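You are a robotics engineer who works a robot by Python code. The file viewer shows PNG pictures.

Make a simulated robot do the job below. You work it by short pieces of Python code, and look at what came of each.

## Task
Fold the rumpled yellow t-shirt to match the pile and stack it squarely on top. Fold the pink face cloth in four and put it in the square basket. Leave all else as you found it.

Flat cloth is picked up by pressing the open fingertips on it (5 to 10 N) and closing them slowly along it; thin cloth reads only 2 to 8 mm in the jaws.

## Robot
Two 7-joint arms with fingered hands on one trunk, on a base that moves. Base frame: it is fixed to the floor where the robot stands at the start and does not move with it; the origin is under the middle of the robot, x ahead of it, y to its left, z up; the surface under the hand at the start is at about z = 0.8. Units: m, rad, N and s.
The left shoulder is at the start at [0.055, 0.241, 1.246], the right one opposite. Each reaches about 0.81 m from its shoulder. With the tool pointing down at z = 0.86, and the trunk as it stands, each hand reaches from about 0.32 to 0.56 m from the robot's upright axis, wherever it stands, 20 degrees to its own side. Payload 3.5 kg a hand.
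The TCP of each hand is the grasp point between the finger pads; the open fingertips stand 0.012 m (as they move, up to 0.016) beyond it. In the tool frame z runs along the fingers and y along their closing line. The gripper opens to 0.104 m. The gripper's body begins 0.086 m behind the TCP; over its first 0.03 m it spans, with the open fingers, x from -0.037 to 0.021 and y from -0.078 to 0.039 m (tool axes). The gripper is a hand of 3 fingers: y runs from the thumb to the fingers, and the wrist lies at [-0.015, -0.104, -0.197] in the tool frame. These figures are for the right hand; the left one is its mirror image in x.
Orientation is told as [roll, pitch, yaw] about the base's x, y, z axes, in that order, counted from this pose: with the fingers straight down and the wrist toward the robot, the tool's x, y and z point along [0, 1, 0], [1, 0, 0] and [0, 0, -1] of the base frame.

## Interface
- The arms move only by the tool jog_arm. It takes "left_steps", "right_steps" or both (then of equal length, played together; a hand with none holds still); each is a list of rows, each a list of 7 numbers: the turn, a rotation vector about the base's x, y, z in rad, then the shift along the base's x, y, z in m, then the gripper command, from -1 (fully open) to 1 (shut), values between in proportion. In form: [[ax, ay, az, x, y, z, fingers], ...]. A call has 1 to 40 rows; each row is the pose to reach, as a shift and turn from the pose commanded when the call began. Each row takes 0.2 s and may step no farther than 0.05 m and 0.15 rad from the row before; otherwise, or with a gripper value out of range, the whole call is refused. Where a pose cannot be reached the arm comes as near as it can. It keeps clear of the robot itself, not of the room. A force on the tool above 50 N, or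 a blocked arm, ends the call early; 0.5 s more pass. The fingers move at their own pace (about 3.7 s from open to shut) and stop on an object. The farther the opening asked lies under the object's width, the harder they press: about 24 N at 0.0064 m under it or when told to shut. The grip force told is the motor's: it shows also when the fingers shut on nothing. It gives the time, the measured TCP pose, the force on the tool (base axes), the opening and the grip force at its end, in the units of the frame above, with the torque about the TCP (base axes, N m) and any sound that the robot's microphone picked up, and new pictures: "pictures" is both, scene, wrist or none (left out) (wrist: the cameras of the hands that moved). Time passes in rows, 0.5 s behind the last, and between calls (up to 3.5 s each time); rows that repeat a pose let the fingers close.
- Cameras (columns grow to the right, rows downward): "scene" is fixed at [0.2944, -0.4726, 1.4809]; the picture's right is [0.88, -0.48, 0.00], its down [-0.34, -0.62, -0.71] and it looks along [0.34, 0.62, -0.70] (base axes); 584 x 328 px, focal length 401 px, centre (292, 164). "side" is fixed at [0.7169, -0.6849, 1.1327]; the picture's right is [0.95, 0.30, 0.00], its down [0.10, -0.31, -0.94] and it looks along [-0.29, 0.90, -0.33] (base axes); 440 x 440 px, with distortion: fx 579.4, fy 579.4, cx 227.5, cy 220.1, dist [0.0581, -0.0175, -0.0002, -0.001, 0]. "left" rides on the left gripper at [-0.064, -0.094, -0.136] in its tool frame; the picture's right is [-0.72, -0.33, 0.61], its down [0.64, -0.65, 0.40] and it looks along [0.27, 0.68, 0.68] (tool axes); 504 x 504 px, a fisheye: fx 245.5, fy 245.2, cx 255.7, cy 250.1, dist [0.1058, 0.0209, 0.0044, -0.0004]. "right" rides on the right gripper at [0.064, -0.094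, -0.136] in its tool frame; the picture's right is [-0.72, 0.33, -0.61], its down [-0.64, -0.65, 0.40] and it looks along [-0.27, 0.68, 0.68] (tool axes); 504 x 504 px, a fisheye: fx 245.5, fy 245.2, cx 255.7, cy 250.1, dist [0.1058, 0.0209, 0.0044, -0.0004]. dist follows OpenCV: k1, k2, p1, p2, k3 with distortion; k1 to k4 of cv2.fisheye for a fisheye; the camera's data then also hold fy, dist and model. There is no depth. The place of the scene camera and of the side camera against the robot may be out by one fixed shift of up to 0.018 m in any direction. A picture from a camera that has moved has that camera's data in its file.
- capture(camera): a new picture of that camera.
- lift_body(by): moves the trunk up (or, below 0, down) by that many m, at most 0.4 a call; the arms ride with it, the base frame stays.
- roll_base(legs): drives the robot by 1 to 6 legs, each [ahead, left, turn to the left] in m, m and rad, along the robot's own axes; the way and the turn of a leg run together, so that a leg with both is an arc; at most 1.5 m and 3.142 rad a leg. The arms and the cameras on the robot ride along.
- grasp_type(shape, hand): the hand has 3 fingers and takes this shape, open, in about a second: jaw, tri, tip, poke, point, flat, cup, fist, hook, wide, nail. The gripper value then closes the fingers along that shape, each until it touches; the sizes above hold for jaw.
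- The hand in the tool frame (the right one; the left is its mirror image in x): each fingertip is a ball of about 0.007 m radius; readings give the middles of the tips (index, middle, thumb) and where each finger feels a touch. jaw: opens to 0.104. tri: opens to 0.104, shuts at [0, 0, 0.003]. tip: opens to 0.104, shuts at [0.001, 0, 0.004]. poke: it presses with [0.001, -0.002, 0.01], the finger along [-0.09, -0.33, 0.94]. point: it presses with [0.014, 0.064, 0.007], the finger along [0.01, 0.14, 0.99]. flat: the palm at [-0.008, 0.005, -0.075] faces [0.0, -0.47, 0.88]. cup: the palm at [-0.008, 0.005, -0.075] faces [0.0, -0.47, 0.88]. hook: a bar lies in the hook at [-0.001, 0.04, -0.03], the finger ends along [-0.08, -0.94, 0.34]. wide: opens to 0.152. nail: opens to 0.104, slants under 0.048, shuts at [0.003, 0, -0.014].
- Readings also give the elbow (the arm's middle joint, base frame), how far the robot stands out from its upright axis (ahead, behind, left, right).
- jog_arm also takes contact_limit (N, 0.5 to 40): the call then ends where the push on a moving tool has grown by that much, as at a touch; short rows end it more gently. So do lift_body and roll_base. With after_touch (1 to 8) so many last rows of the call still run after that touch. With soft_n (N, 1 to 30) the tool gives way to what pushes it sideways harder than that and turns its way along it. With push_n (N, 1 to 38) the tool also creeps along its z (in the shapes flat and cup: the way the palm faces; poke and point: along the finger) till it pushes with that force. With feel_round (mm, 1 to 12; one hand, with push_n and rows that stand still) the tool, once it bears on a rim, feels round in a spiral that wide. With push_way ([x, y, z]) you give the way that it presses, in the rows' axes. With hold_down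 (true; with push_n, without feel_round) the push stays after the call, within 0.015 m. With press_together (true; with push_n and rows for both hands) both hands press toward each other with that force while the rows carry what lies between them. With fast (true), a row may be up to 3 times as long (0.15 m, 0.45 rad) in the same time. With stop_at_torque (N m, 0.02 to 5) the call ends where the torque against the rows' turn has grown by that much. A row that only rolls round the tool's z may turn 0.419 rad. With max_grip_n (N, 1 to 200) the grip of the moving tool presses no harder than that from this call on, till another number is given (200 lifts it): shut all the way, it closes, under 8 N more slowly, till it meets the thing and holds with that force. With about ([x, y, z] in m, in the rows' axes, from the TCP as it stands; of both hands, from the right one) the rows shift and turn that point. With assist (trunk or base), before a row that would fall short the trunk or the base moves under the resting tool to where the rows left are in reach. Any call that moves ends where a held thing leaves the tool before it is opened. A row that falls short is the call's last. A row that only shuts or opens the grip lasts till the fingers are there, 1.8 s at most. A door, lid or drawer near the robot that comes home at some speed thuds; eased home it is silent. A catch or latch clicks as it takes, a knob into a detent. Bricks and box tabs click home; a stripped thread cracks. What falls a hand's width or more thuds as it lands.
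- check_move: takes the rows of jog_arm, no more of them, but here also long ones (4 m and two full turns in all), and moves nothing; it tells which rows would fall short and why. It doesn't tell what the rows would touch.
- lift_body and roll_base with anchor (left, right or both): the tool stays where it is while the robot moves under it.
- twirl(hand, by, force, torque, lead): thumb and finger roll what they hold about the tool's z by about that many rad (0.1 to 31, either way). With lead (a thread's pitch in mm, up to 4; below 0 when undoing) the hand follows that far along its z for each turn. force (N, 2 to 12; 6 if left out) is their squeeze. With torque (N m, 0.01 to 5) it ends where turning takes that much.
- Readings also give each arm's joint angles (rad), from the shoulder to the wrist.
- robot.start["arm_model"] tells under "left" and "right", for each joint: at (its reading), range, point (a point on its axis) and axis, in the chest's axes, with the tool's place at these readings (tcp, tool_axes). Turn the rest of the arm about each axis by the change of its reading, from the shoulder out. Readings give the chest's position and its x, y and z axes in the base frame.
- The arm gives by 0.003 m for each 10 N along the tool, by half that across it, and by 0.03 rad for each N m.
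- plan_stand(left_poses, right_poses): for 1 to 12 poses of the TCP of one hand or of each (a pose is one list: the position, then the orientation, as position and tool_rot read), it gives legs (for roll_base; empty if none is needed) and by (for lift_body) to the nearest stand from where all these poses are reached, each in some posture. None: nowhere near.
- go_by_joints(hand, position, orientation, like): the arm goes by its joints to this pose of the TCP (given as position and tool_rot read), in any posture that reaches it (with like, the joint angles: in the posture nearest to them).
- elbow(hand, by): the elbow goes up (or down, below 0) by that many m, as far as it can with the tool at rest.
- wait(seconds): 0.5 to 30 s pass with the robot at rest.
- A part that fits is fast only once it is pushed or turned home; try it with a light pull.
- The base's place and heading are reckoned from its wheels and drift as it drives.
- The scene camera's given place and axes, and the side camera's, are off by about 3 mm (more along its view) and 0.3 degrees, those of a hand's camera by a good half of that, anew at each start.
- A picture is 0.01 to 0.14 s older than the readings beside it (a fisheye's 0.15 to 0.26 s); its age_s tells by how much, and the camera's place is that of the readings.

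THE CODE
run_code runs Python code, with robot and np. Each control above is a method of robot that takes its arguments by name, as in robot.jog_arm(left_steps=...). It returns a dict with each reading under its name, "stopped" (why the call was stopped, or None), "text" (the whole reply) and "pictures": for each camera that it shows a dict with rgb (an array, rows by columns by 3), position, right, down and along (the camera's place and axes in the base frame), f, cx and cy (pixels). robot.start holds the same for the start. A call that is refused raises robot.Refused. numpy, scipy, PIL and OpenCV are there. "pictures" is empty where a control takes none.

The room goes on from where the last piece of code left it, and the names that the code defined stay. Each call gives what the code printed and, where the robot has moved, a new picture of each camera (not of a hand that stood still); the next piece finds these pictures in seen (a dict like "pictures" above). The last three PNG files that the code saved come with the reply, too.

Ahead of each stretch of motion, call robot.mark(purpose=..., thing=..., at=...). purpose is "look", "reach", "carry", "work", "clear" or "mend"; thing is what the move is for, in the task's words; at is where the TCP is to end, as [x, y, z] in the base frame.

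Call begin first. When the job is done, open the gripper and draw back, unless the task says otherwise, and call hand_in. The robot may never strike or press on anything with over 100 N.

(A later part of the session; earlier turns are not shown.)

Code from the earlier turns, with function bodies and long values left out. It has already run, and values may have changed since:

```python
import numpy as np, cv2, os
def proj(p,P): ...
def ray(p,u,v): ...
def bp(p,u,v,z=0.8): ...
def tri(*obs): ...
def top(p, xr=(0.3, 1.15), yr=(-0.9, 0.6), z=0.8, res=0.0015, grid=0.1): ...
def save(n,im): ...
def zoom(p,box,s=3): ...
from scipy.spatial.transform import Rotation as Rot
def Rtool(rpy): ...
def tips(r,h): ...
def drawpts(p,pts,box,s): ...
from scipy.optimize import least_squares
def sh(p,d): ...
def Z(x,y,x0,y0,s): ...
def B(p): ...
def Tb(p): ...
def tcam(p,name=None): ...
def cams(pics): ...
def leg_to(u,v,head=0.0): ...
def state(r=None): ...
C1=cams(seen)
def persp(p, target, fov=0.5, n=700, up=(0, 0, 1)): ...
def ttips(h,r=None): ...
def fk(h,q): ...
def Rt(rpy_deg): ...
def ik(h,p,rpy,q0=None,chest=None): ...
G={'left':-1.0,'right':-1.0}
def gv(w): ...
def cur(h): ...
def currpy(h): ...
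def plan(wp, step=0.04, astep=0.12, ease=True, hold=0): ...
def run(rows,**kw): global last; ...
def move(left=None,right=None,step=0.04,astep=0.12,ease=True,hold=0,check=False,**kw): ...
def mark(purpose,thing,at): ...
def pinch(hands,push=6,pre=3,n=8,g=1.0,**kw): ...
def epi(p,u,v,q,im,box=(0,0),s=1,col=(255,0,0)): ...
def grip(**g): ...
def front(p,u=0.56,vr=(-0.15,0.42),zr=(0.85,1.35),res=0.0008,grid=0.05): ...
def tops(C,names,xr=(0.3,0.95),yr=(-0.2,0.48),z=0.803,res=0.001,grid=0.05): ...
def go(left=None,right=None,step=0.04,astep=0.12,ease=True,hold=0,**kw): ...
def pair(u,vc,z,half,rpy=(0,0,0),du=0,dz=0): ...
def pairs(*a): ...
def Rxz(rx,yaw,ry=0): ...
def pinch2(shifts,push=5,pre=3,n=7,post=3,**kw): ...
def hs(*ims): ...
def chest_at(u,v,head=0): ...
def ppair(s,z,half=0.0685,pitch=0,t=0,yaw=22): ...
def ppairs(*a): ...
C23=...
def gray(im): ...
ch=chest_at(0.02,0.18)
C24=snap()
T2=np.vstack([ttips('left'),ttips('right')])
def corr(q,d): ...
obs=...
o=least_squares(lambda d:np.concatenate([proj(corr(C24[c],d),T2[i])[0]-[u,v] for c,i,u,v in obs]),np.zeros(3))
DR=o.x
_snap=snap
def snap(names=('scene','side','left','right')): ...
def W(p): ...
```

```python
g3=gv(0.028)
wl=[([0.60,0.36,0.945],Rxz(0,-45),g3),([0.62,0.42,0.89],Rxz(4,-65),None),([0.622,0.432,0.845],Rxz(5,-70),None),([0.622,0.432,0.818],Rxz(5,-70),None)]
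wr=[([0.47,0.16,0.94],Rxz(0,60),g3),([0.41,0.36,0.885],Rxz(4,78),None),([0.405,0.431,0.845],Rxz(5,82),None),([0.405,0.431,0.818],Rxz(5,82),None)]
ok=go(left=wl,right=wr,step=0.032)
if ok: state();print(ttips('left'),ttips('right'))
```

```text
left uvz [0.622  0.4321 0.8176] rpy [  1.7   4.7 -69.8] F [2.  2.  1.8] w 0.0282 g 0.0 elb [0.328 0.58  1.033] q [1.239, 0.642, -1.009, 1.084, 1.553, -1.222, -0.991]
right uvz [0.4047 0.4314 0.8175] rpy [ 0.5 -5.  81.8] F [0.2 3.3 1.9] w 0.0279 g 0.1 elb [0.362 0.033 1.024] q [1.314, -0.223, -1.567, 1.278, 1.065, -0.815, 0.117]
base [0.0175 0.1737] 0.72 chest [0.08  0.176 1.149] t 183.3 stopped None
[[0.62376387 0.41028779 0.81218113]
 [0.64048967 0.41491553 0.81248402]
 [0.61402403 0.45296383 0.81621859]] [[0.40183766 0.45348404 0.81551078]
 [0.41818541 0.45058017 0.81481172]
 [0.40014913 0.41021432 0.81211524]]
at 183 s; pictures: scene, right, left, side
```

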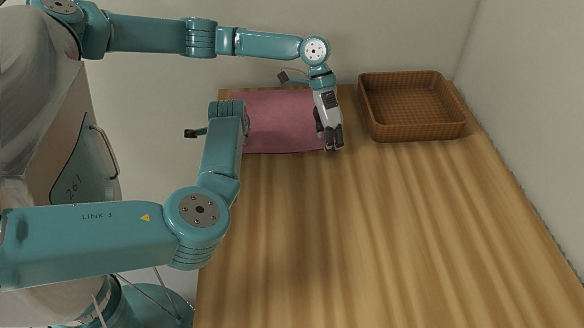

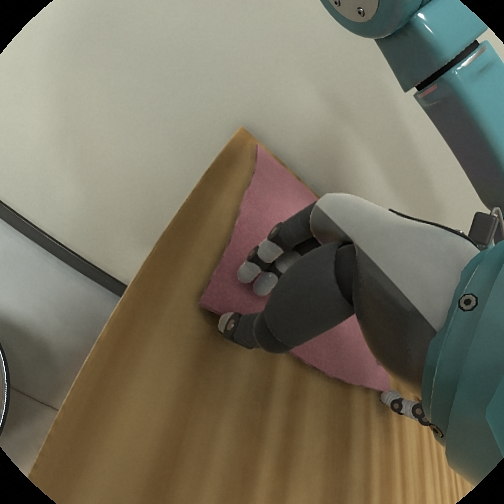

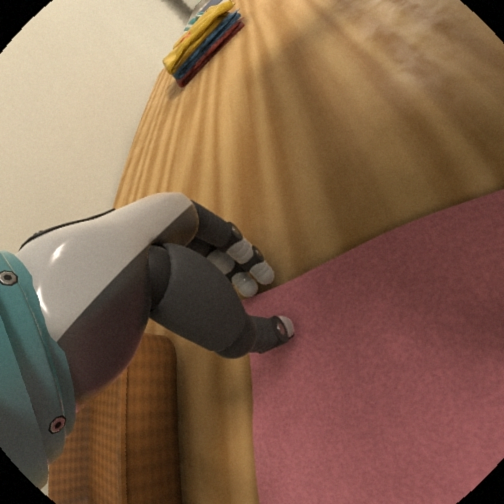

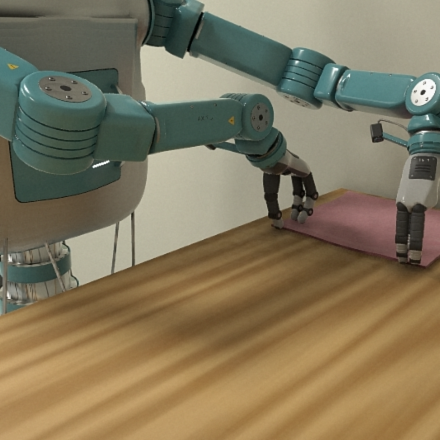

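```python
pinch2({'left':[0,0,0],'right':[0,0,0]},push=7,pre=4,n=7);state();print(ttips('left'),ttips('right'))
C25=snap(('left','right'));save('a',hs(persp(C25['left'],[0.622,0.432,0.812],0.7,600)['rgb'],persp(C25['right'],[0.405,0.432,0.812],0.7,600)['rgb']))
```

```text
>> left_touch: [[-0.006, 0.01, 0.0121], -, -]
left uvz [0.6224 0.4324 0.8124] rpy [  1.8   4.5 -69.7] F [3.  2.3 8.1] w 0.0043 g 24.2 elb [0.327 0.579 1.031] q [1.229, 0.635, -1.005, 1.07, 1.55, -1.211, -1.005]
right uvz [0.4047 0.4326 0.8121] rpy [ 0.4 -5.3 81.8] F [0.3 4.4 7.6] w 0.0053 g 24.3 elb [0.36  0.034 1.021] q [1.302, -0.227, -1.571, 1.262, 1.061, -0.799, 0.106]
base [0.0175 0.1737] 0.72 chest [0.08  0.176 1.149] t 187.8 stopped None
[[0.6172109  0.42109977 0.80871657]
 [0.63501859 0.43097586 0.81159395]
 [0.61800931 0.43462249 0.8116744 ]] [[0.40341122 0.44089892 0.80945586]
 [0.41725722 0.43884877 0.80895073]
 [0.40466178 0.42565417 0.80994949]]
at 188 s; pictures: scene, right, left, side, a.png
```

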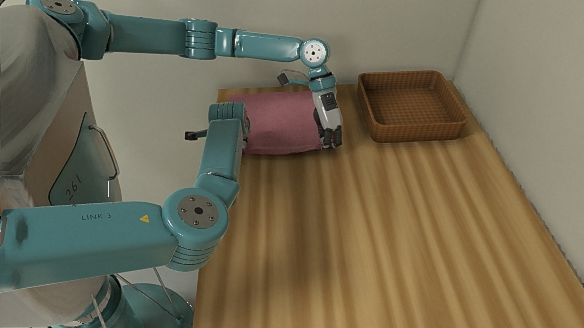

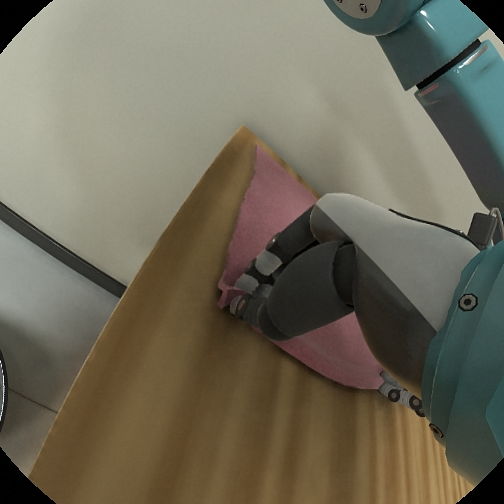

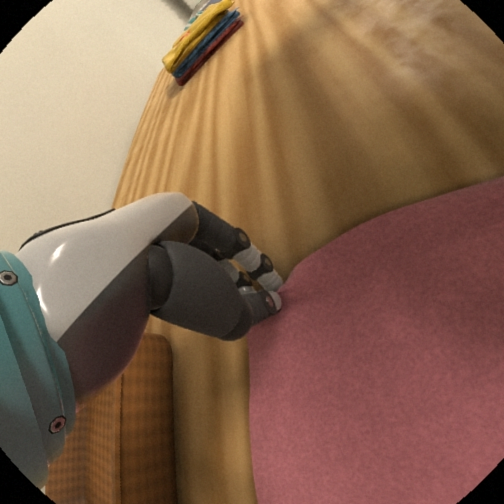

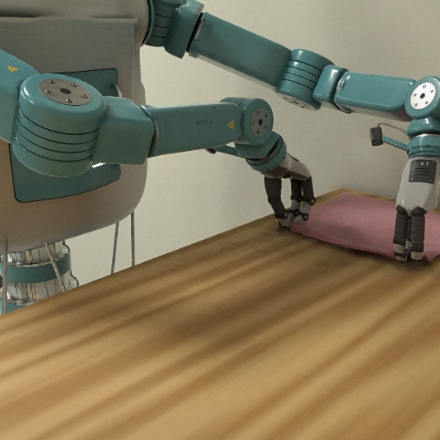

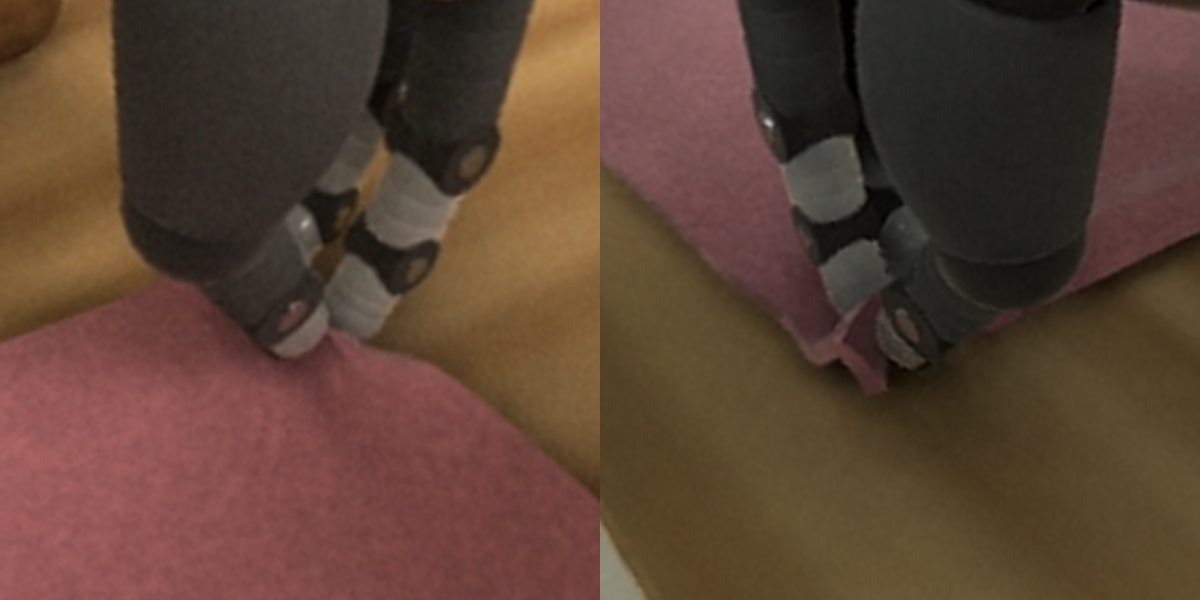

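```python
mark('work','pink face cloth',[0.425,0.11,0.83])
wl=[([0.624,0.415,0.83],Rxz(3,-68),None),([0.633,0.27,0.833],Rxz(0,-64),None),([0.641,0.11,0.83],Rxz(0,-60),None)]
wr=[([0.406,0.415,0.83],Rxz(3,82),None),([0.415,0.27,0.833],Rxz(0,80),None),([0.423,0.11,0.83],Rxz(0,78),None)]
ok=go(left=wl,right=wr,step=0.03)
if ok:
    state();C26=snap();save('a',tops(C26,('scene','left','right'),(0.34,0.7),(0.05,0.42),0.804,0.0007,0.025))
```

```text
STOPPED stopped in row 3 (left hand): the held thing left the tool; the commanded pose is now the measured one
>> stopped in row 3 (left hand): the held thing left the tool; the commanded pose is now the measured one
left uvz [0.6261 0.3774 0.83  ] rpy [  0.4   1.9 -66.8] F [1.7 2.6 2. ] w 0.0 g 21.1 elb [0.336 0.564 1.029] q [1.237, 0.581, -1.002, 1.152, 1.504, -1.178, -0.817]
right uvz [0.4087 0.3762 0.8285] rpy [ 0.4 -1.4 81.7] F [0.2 3.5 0.8] w 0.0047 g 24.3 elb [ 0.377 -0.013  1.03 ] q [1.353, -0.068, -1.548, 1.484, 1.079, -0.92, 0.159]
base [0.0175 0.1737] 0.72 chest [0.08  0.177 1.149] t 188.9 stopped stopped in row 3 (left hand): the held thing left the tool; the commanded pose is now the measured one
at 189 s; pictures: scene, right, left, side, a.png
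```

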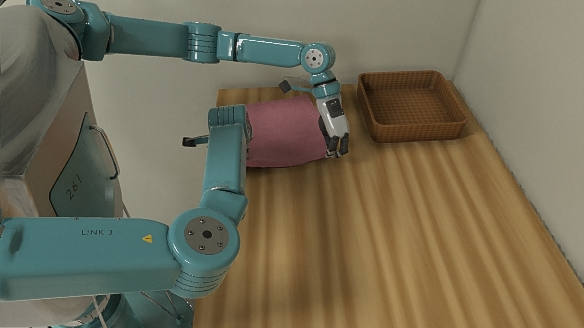

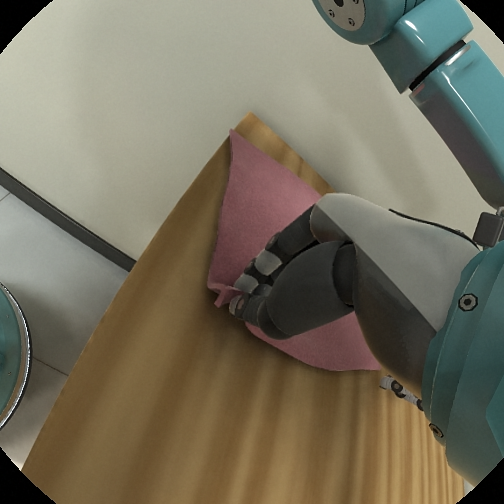

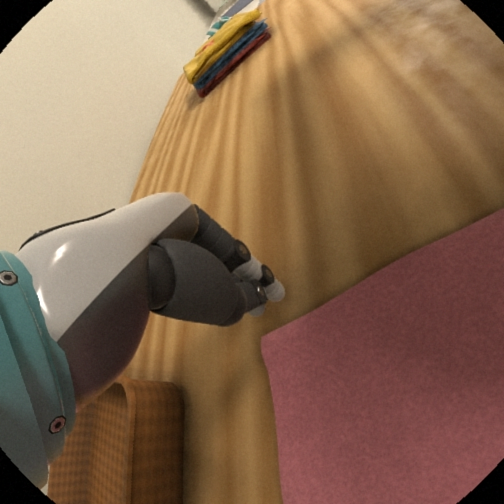

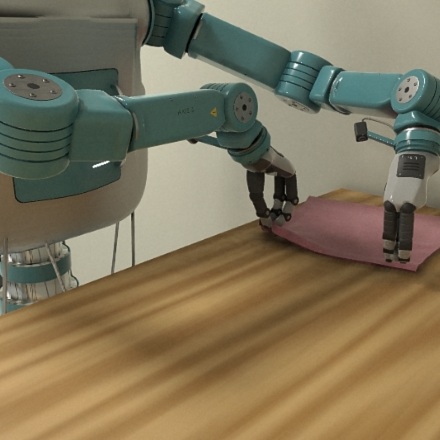

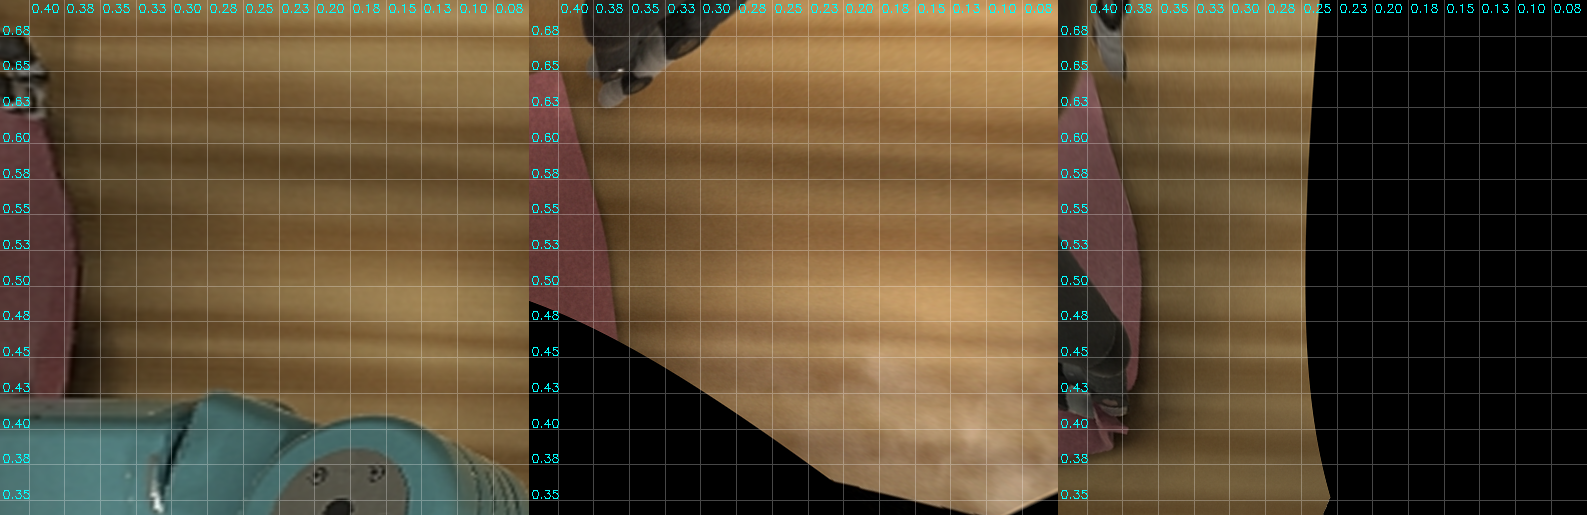

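```python
save('a',tops(C26,('scene','left','right'),(0.3,0.7),(0.33,0.73),0.804,0.0008,0.025))
mark('mend','pink face cloth far corner',[0.614,0.425,0.815])
run({'left_steps':[[0,0,0,*B([-0.006*f,0.024*f,0.008*f]).tolist(),gv(0.04)] for f in(0.2,0.4,0.6,0.8,1,1)]})
ok=go(left=[([0.614,0.425,0.833],Rxz(0,-73),None),([0.614,0.425,0.819],Rxz(0,-73),None)],step=0.012)
state();print(ttips('left'))
```

```text
left uvz [0.6135 0.4251 0.8187] rpy [  0.1  -0.2 -72.8] F [2.7 3.  2.7] w 0.0387 g 0.0 elb [0.322 0.582 1.025] q [1.19, 0.646, -0.932, 1.079, 1.62, -1.25, -1.082]
right uvz [0.4089 0.3758 0.8285] rpy [ 0.4 -1.4 81.7] F [0.5 3.4 1. ] w 0.0047 g 24.3 elb [ 0.377 -0.013  1.03 ] q [1.353, -0.068, -1.546, 1.482, 1.082, -0.92, 0.157]
base [0.0175 0.1737] 0.72 chest [0.08  0.176 1.149] t 191.7 stopped None
[[0.61614298 0.39751517 0.81489724]
 [0.63190369 0.40239803 0.81503024]
 [0.60584189 0.45138047 0.81509144]]
at 192 s; pictures: scene, left, side, a.png
```

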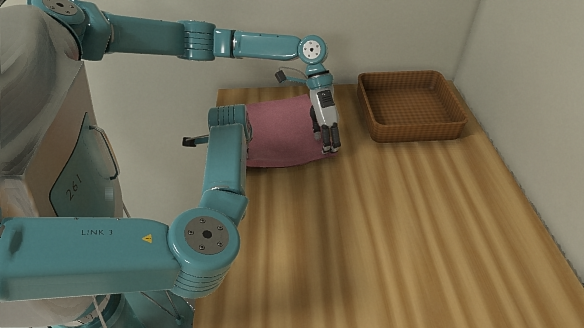

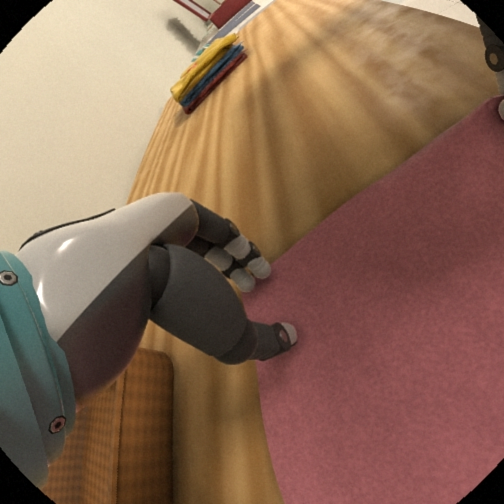

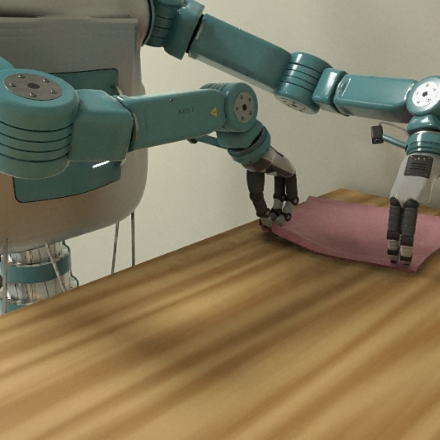

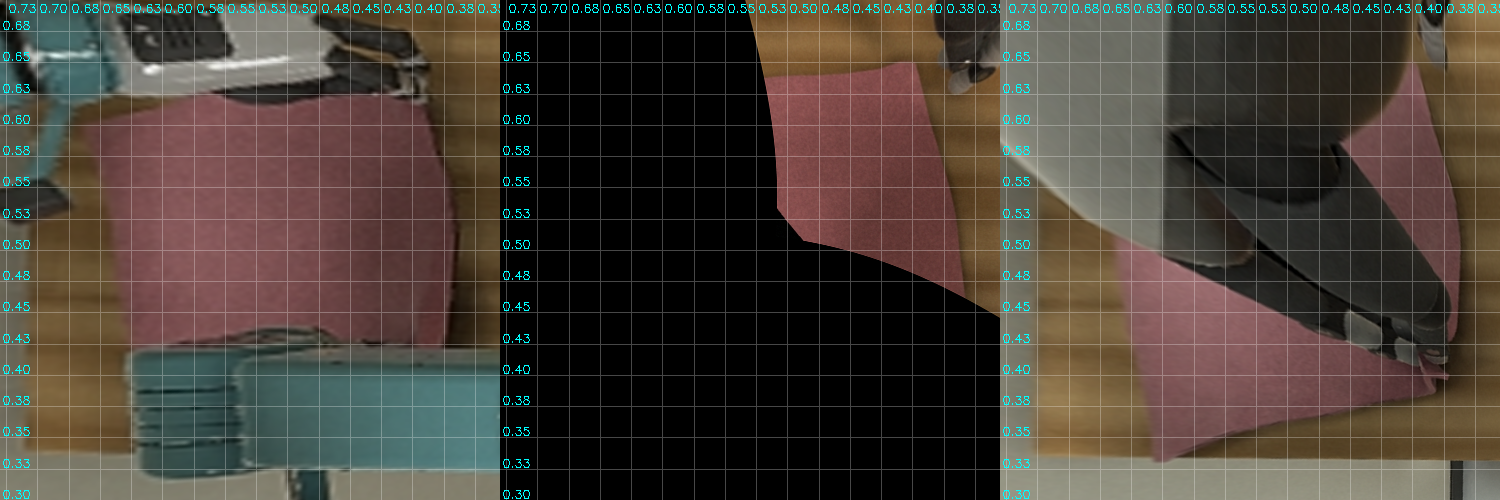

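```python
rows=[[0,0,0,*B([-0.001,0.003,-0.002]).tolist(),G['left']]]*4+[[0,0,0,*B([-0.001,0.003,-0.002]).tolist(),float(g)] for g in list(np.linspace(G['left'],1,10)[1:])+[1,1,1]]
run({'left_steps':rows},push_n=8.5);state();print(ttips('left'))
C25=snap(('left',));save('a',persp(C25['left'],[0.614,0.428,0.812],0.7,600)['rgb'])
```

```text
left uvz [0.6136 0.4279 0.8134] rpy [  0.1   0.  -72.7] F [3.8 2.5 9.6] w 0.0084 g 23.5 elb [0.322 0.581 1.023] q [1.183, 0.641, -0.93, 1.059, 1.616, -1.248, -1.1]
right uvz [0.4085 0.3756 0.8287] rpy [ 0.4 -1.4 81.7] F [0.2 3.1 1.4] w 0.0047 g 24.2 elb [ 0.377 -0.013  1.03 ] q [1.353, -0.068, -1.546, 1.482, 1.082, -0.92, 0.157]
base [0.0175 0.1737] 0.72 chest [0.08  0.176 1.149] t 197.0 stopped None
[[0.608573   0.41583916 0.81008321]
 [0.62705452 0.42307138 0.8117228 ]
 [0.61055062 0.43164534 0.8124964 ]]
at 197 s; pictures: scene, left, side, a.png
```

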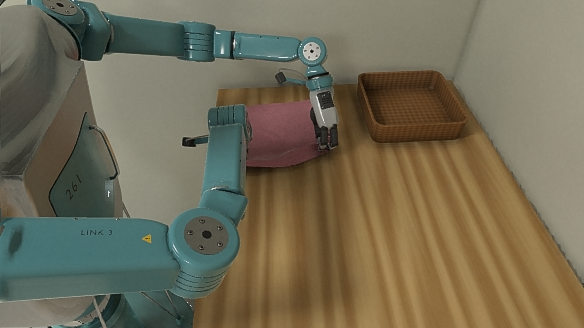

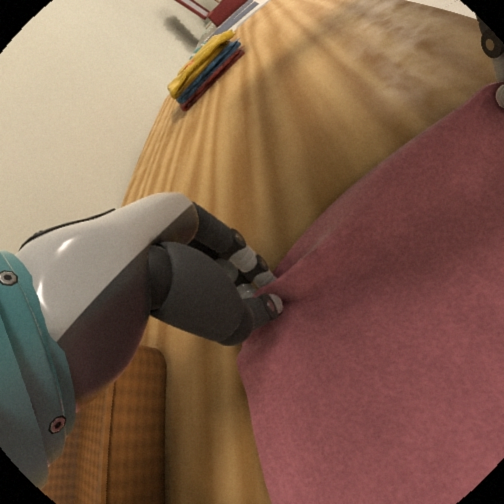

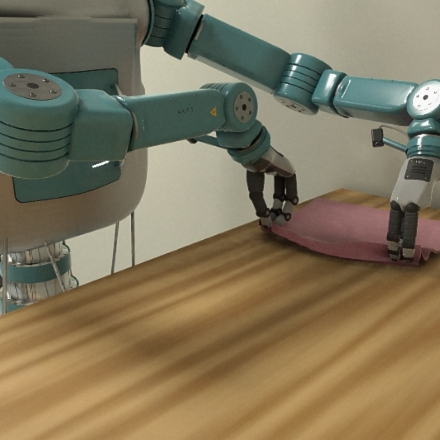

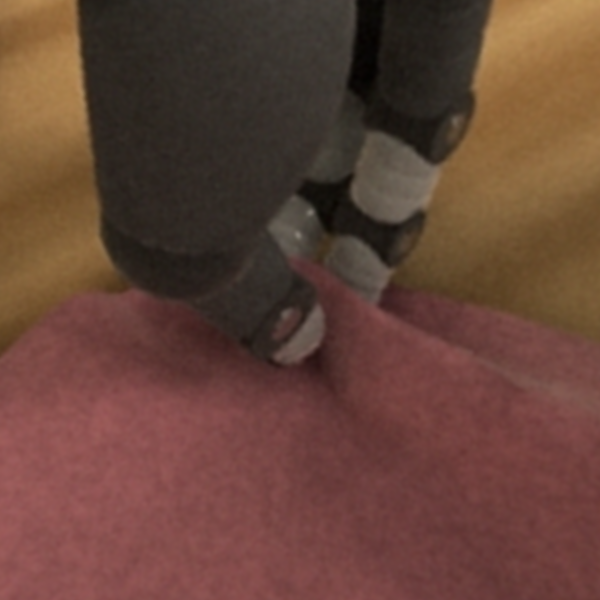

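```python
mark('work','pink face cloth',[0.425,0.11,0.83])
wl=[([0.619,0.405,0.83],Rxz(0,-72),None),([0.629,0.275,0.833],Rxz(0,-68),None),([0.635,0.132,0.83],Rxz(0,-64),None)]
wr=[([0.412,0.365,0.83],Rxz(0,82),None),([0.42,0.25,0.833],Rxz(0,80),None),([0.425,0.11,0.83],Rxz(0,80),None)]
ok=go(left=wl,right=wr,step=0.025)
if ok:
    state();C26=snap();save('a',tops(C26,('scene','left','right'),(0.34,0.7),(0.05,0.42),0.804,0.0007,0.025))
```

```text
left uvz [0.6339 0.1322 0.8262] rpy [  0.    0.2 -64.2] F [2.  2.8 1.7] w 0.0053 g 24.1 elb [0.378 0.4   1.031] q [1.321, 0.019, -1.108, 0.866, 1.232, -1.018, -0.468]
right uvz [0.4257 0.1101 0.8298] rpy [-0.1  0.  79.9] F [0.3 3.1 0.8] w 0.0047 g 24.2 elb [ 0.32  -0.254  1.057] q [1.358, 0.782, -1.525, 2.063, 1.292, -0.857, -0.129]
base [0.0175 0.1737] 0.72 chest [0.08  0.176 1.149] t 200.8 stopped None
at 201 s; pictures: scene, right, left, side, a.png
```

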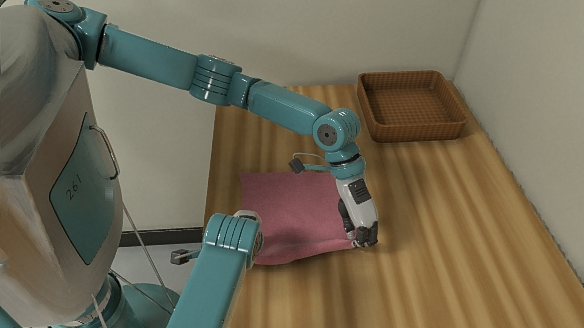

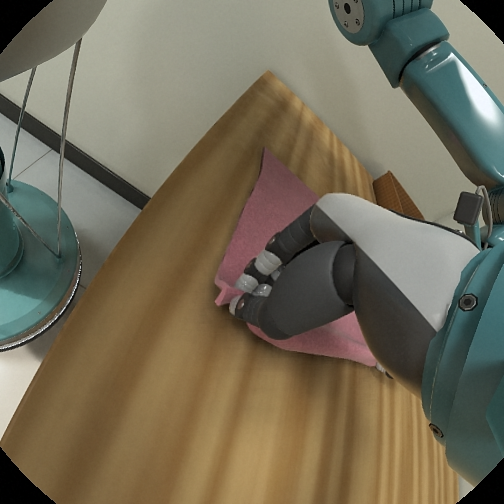

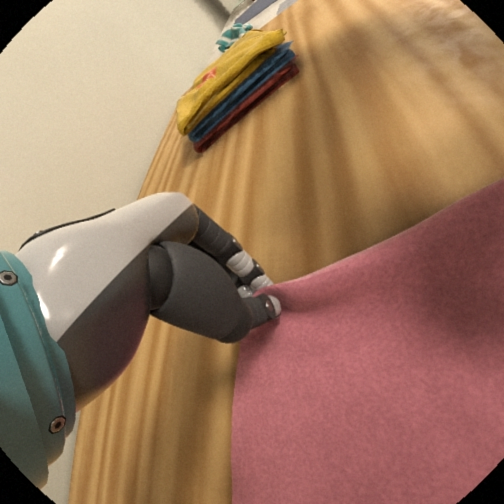

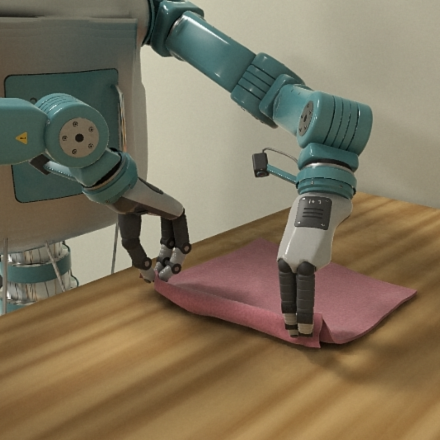

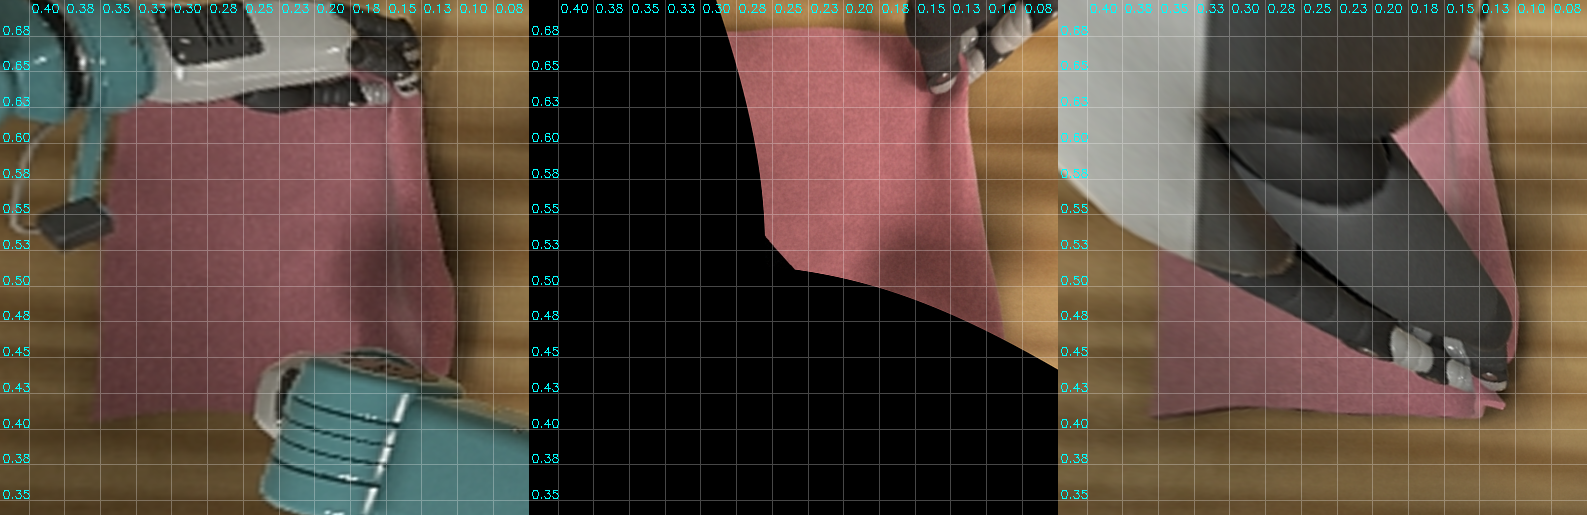

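```python
print(bp(C26['side'],418,290,0.804).round(3),bp(C26['side'],262,238,0.804).round(3))
wl=[([0.635,0.15,0.858],Rxz(-3,-64),None),([0.636,0.205,0.875],Rxz(-9,-66),None),([0.637,0.255,0.857],Rxz(-15,-68),None),([0.637,0.278,0.829],Rxz(-20,-68),None)]
wr=[([0.426,0.14,0.872],Rxz(-4,80),None),([0.427,0.22,0.90],Rxz(-12,80),None),([0.428,0.295,0.872],Rxz(-20,80),None),([0.428,0.328,0.83],Rxz(-26,80),None)]
mark('work','pink face cloth first fold',wr[-1][0])
ok=go(left=wl,right=wr,step=0.02,astep=0.08)
if ok:
    state();C27=snap();save('a',tops(C27,('scene','left','right'),(0.34,0.74),(0.1,0.42),0.806,0.0007,0.025));save('b',zoom(C27['side'],(170,190,440,350),5))
```

```text
[0.68  0.339 0.804] [0.411 0.354 0.804]
left uvz [0.6371 0.2785 0.8288] rpy [ -8.  -18.5 -67. ] F [0.8 3.6 2.8] w 0.0053 g 24.4 elb [0.342 0.51  0.993] q [1.121, 0.374, -0.789, 0.946, 1.693, -1.107, -1.037]
right uvz [0.4279 0.328  0.8301] rpy [-4.6 25.6 78.9] F [2.8 1.7 1.6] w 0.0047 g 24.5 elb [0.376 0.045 1.077] q [1.506, -0.267, -1.611, 1.204, 1.255, -1.319, 0.086]
base [0.0175 0.1737] 0.72 chest [0.08  0.176 1.15 ] t 204.2 stopped None
at 204 s; pictures: scene, right, left, side, a.png, b.png
```

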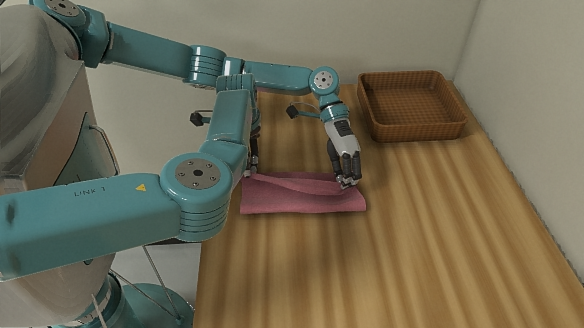

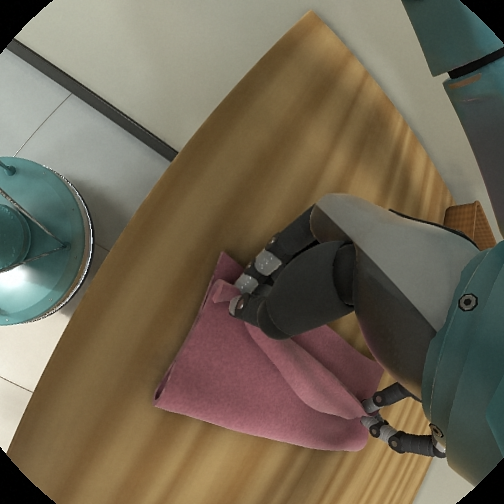

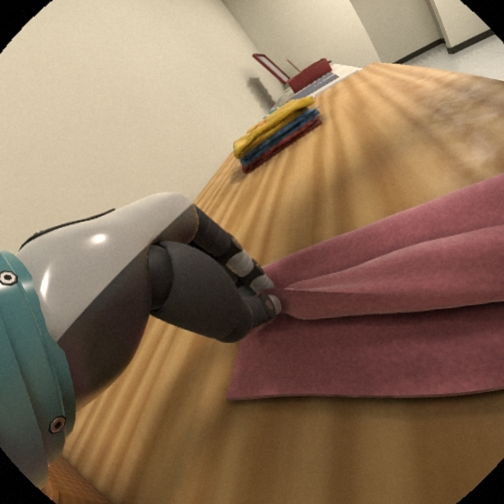

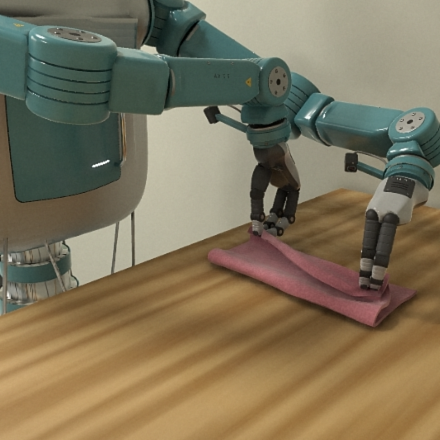

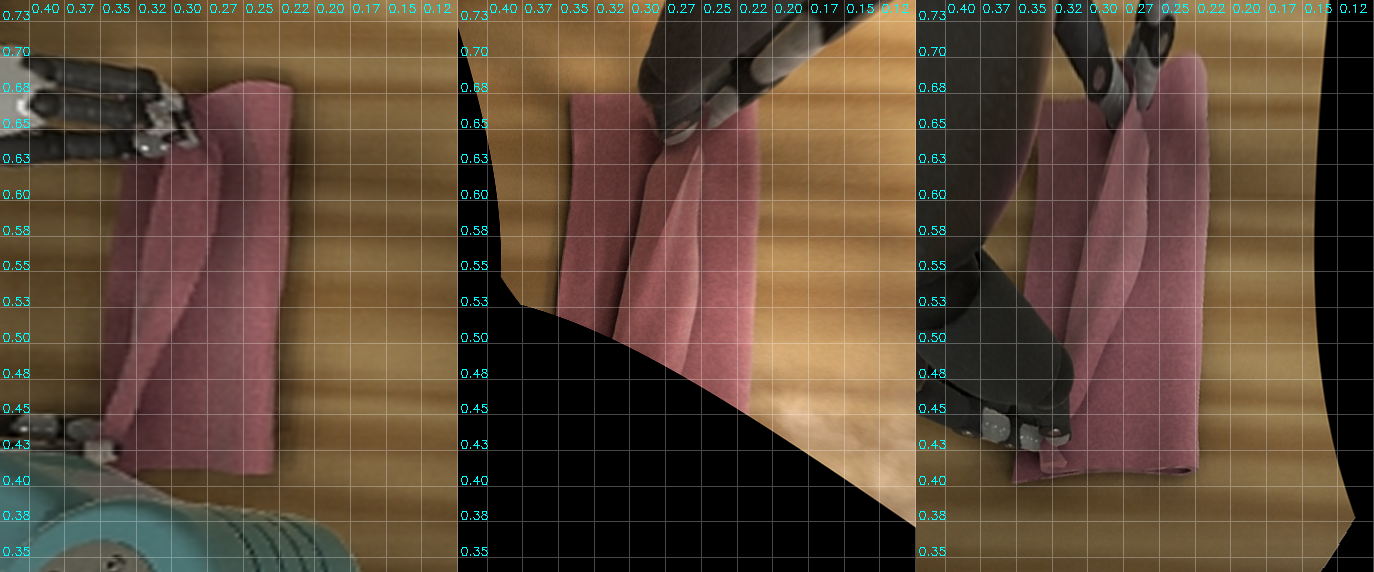

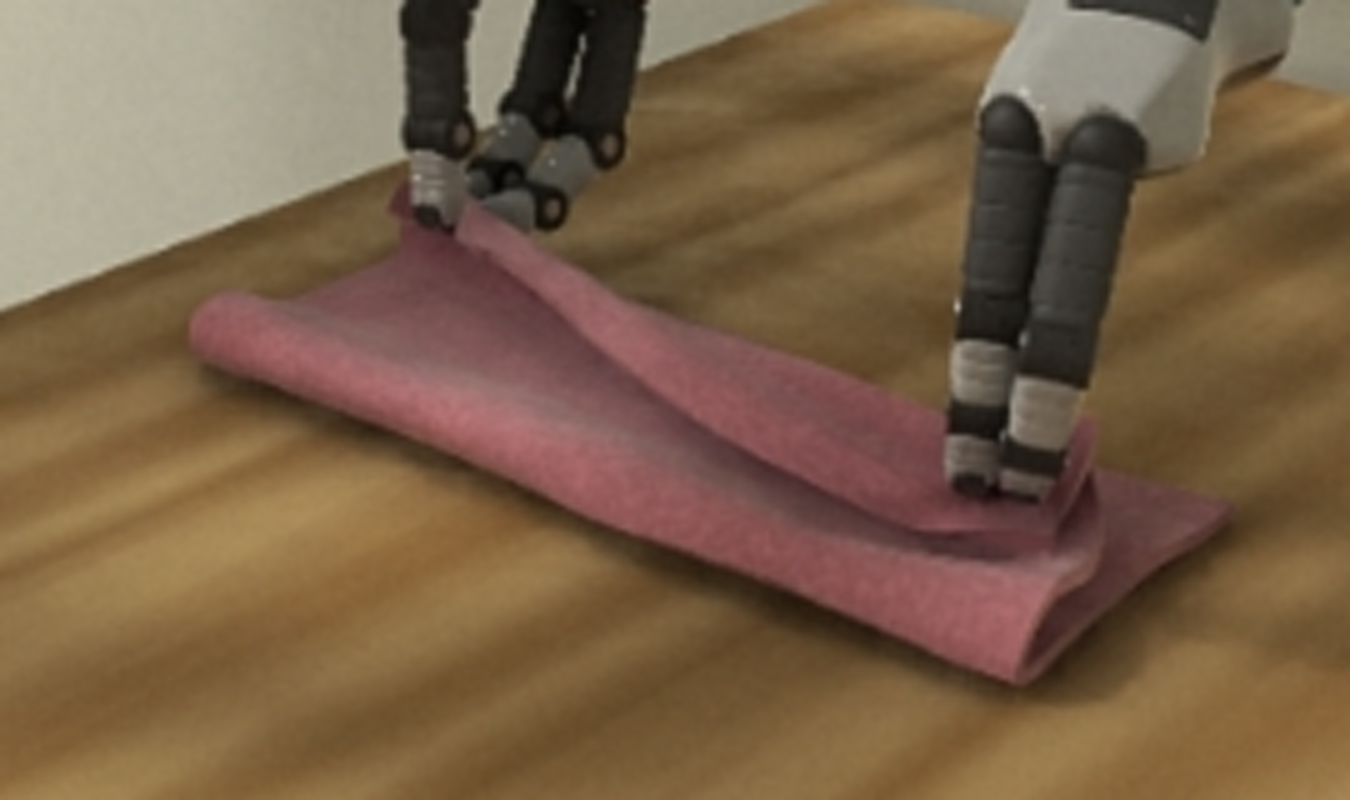

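```python
mark('clear','pink face cloth',[0.43,0.33,0.89])
g3=gv(0.03);fr=(0.2,0.4,0.6,0.8,1,1)
run({'left_steps':[[0,0,0,*B([0,0.006*f,0.006*f]).tolist(),1+(g3-1)*f] for f in fr],'right_steps':[[0,0,0,*B([0,0.004*f,0.006*f]).tolist(),1+(g3-1)*f] for f in fr]})
wl=[([0.637,0.29,0.875],Rxz(-14,-62),None),([0.62,0.36,0.925],Rxz(-5,-40),None)]
wr=[([0.428,0.33,0.875],Rxz(-16,72),None),([0.415,0.27,0.895],Rxz(-3,45),None)]
ok=go(left=wl,right=wr,step=0.025)
if ok:
    state();C28=snap();save('a',tops(C28,('scene','left','right'),(0.34,0.74),(0.1,0.42),0.808,0.0007,0.025));save('b',zoom(C28['side'],(170,190,440,350),5))
```

```text
left uvz [0.6195 0.3602 0.9247] rpy [ -3.9  -3.5 -39.9] F [1.8 2.  0.4] w 0.031 g 0.0 elb [0.318 0.6   1.046] q [1.253, 0.717, -0.92, 1.557, 1.274, -1.148, -0.028]
right uvz [0.4151 0.27   0.8958] rpy [-2.4  2.1 45. ] F [0.5 1.8 0.4] w 0.0291 g 0.0 elb [ 0.395 -0.079  1.072] q [1.497, 0.152, -1.518, 1.991, 0.803, -1.405, 1.045]
base [0.0175 0.1737] 0.72 chest [0.08  0.176 1.15 ] t 208.1 stopped None
at 208 s; pictures: scene, right, left, side, a.png, b.png
```

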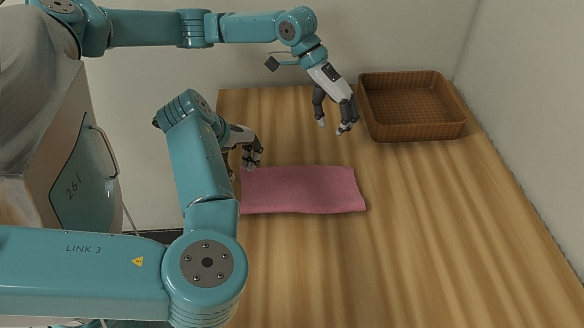

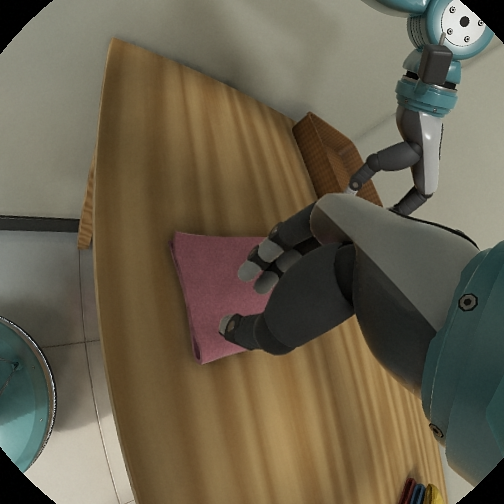

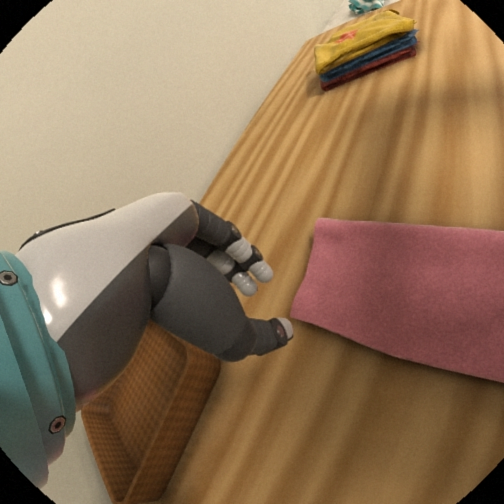

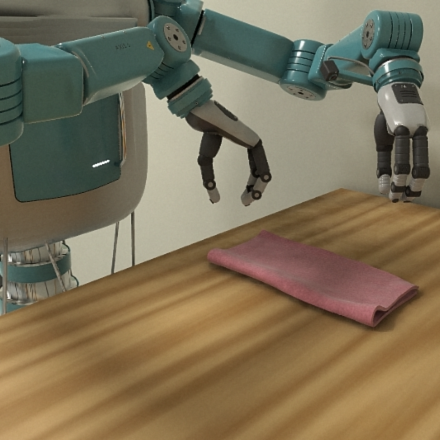

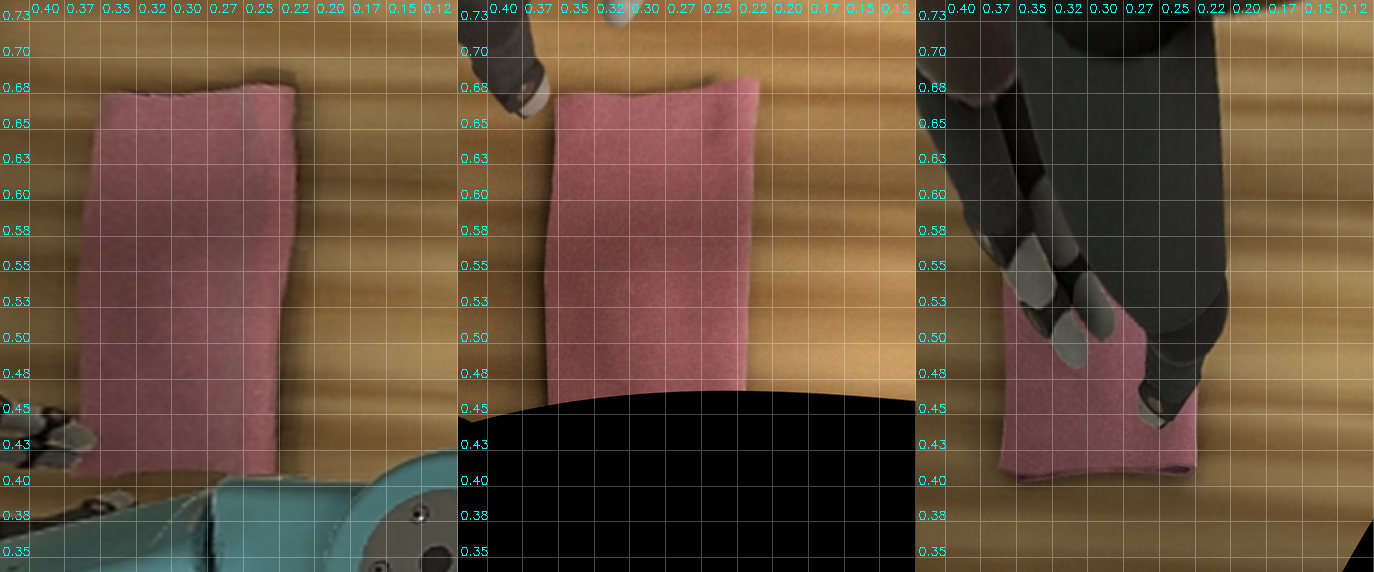

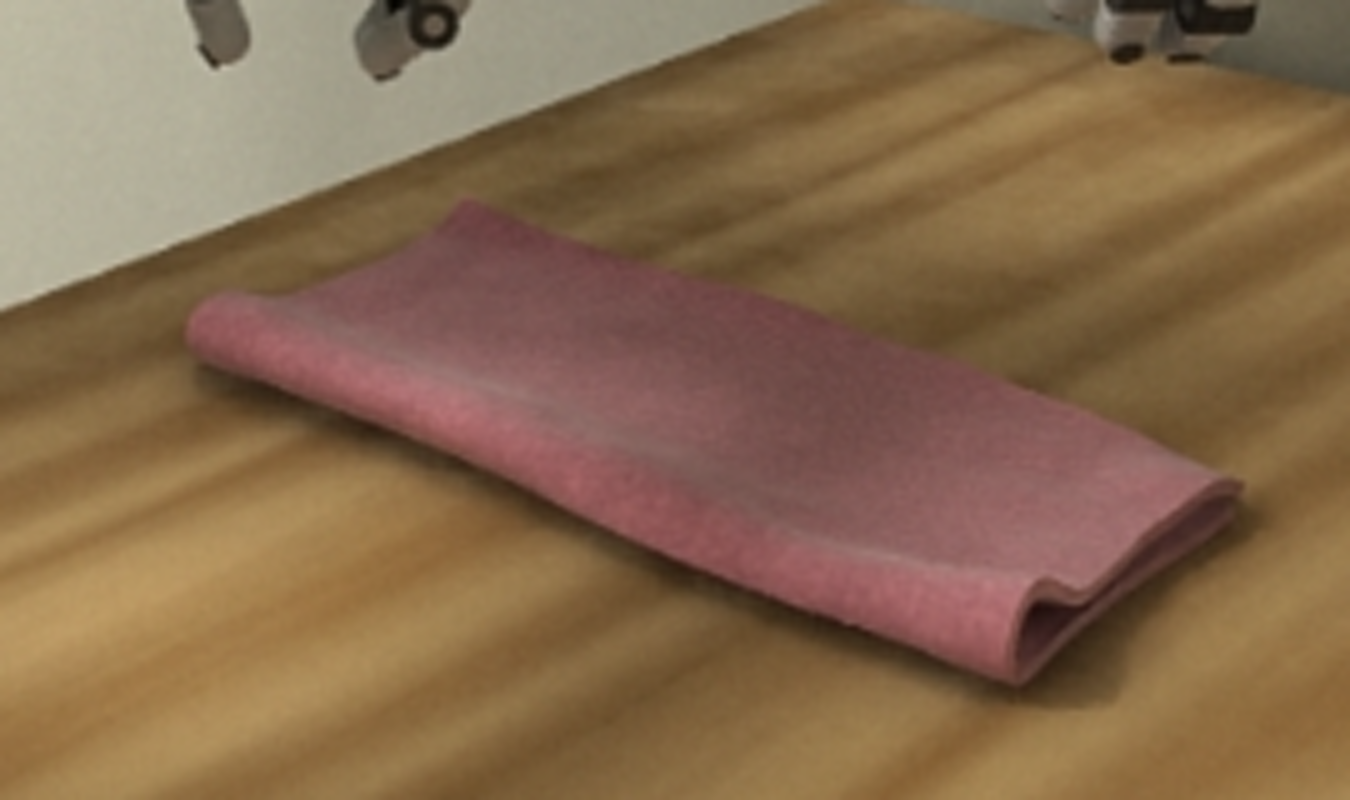

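```python
g34=gv(0.035)
mark('reach','pink face cloth near end',[0.44,0.292,0.82])
wl=[([0.56,0.34,0.92],Rxz(0,-25),g34),([0.46,0.30,0.885],Rxz(0,-6),None),([0.441,0.291,0.848],Rxz(0,-2),None),([0.441,0.291,0.824],Rxz(0,-2),None)]
wr=[([0.425,0.14,0.925],Rxz(0,35),None),([0.45,0.0,0.95],Rxz(0,20),None),([0.46,-0.045,0.955],Rxz(0,15),None),([0.46,-0.06,0.955],Rxz(0,15),None)]
ok=go(left=wl,right=wr,step=0.035)
if ok: state();print(ttips('left'))
```

```text
left uvz [0.441  0.2912 0.8237] rpy [ 0.2  0.  -2.1] F [-0.  -0.1  0.3] w 0.035 g 0.1 elb [0.285 0.58  0.971] q [0.97, 0.653, -1.257, 2.3, 0.339, -1.679, 1.316]
right uvz [ 0.4593 -0.0607  0.9548] rpy [ 0.2  0.  14.9] F [0.5 1.1 0. ] w 0.0291 g 0.1 elb [ 0.22  -0.343  1.125] q [1.506, 1.265, -1.274, 2.405, 1.065, -1.257, 0.934]
base [0.0175 0.1737] 0.72 chest [0.08  0.176 1.149] t 211.0 stopped None
[[0.46442189 0.28467684 0.81948292]
 [0.46632864 0.3013172  0.81993302]
 [0.41584337 0.29164782 0.81989852]]
at 211 s; pictures: scene, right, left, side
```

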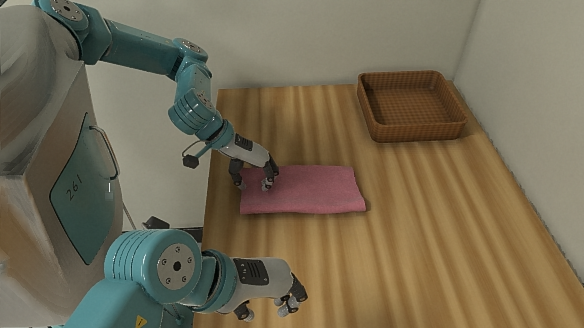

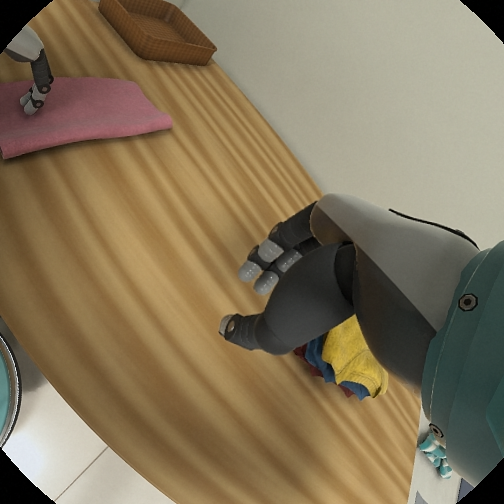

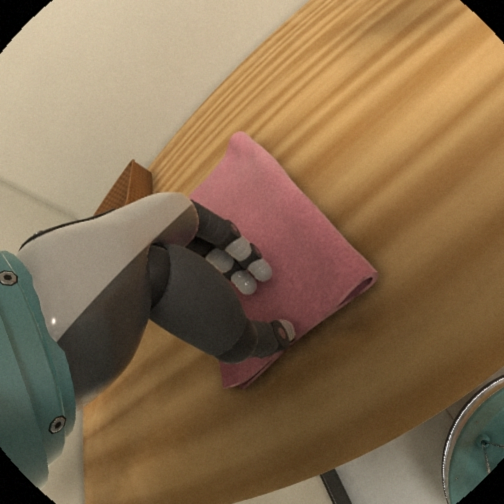

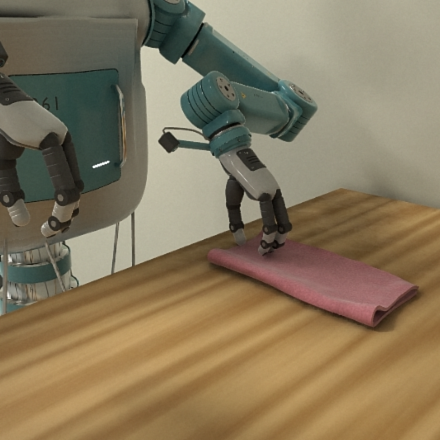

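```python
def pinch3(h,d0,d1,push=7,pre=4,n=9):
    d0=np.array(d0);d1=np.array(d1)
    rows=[[0,0,0,*B(d0).tolist(),G[h]]]*pre+[[0,0,0,*B(d0+d1*f).tolist(),float(G[h]+(1-G[h])*f)] for f in list(np.linspace(0,1,n+1)[1:])+[1,1,1]]
    run({h+'_steps':rows},push_n=push)
pinch3('left',[0.005,0,-0.004],[0.008,0,0]);state();print(ttips('left'))
C29=snap(('left','side','scene'));save('a',hs(persp(C29['left'],[0.45,0.29,0.812],1.1,700)['rgb'],zoom(C29['side'],(190,200,440,340),4)))
```

```text
left uvz [0.4548 0.2916 0.8162] rpy [ 0.1 -0.3 -2.1] F [-0.9  1.5  7.6] w 0.0074 g 23.8 elb [0.286 0.579 0.97 ] q [0.969, 0.648, -1.251, 2.244, 0.332, -1.628, 1.295]
right uvz [ 0.4591 -0.0604  0.9546] rpy [ 0.2  0.  14.9] F [-0.   0.5  0.2] w 0.0291 g 0.0 elb [ 0.221 -0.342  1.125] q [1.506, 1.264, -1.274, 2.405, 1.063, -1.258, 0.935]
base [0.0175 0.1737] 0.72 chest [0.08  0.176 1.149] t 215.4 stopped None
[[0.4623833  0.28119686 0.81311935]
 [0.46532905 0.30160375 0.81287135]
 [0.44511123 0.29062996 0.81384893]]
at 215 s; pictures: scene, left, side, a.png
```

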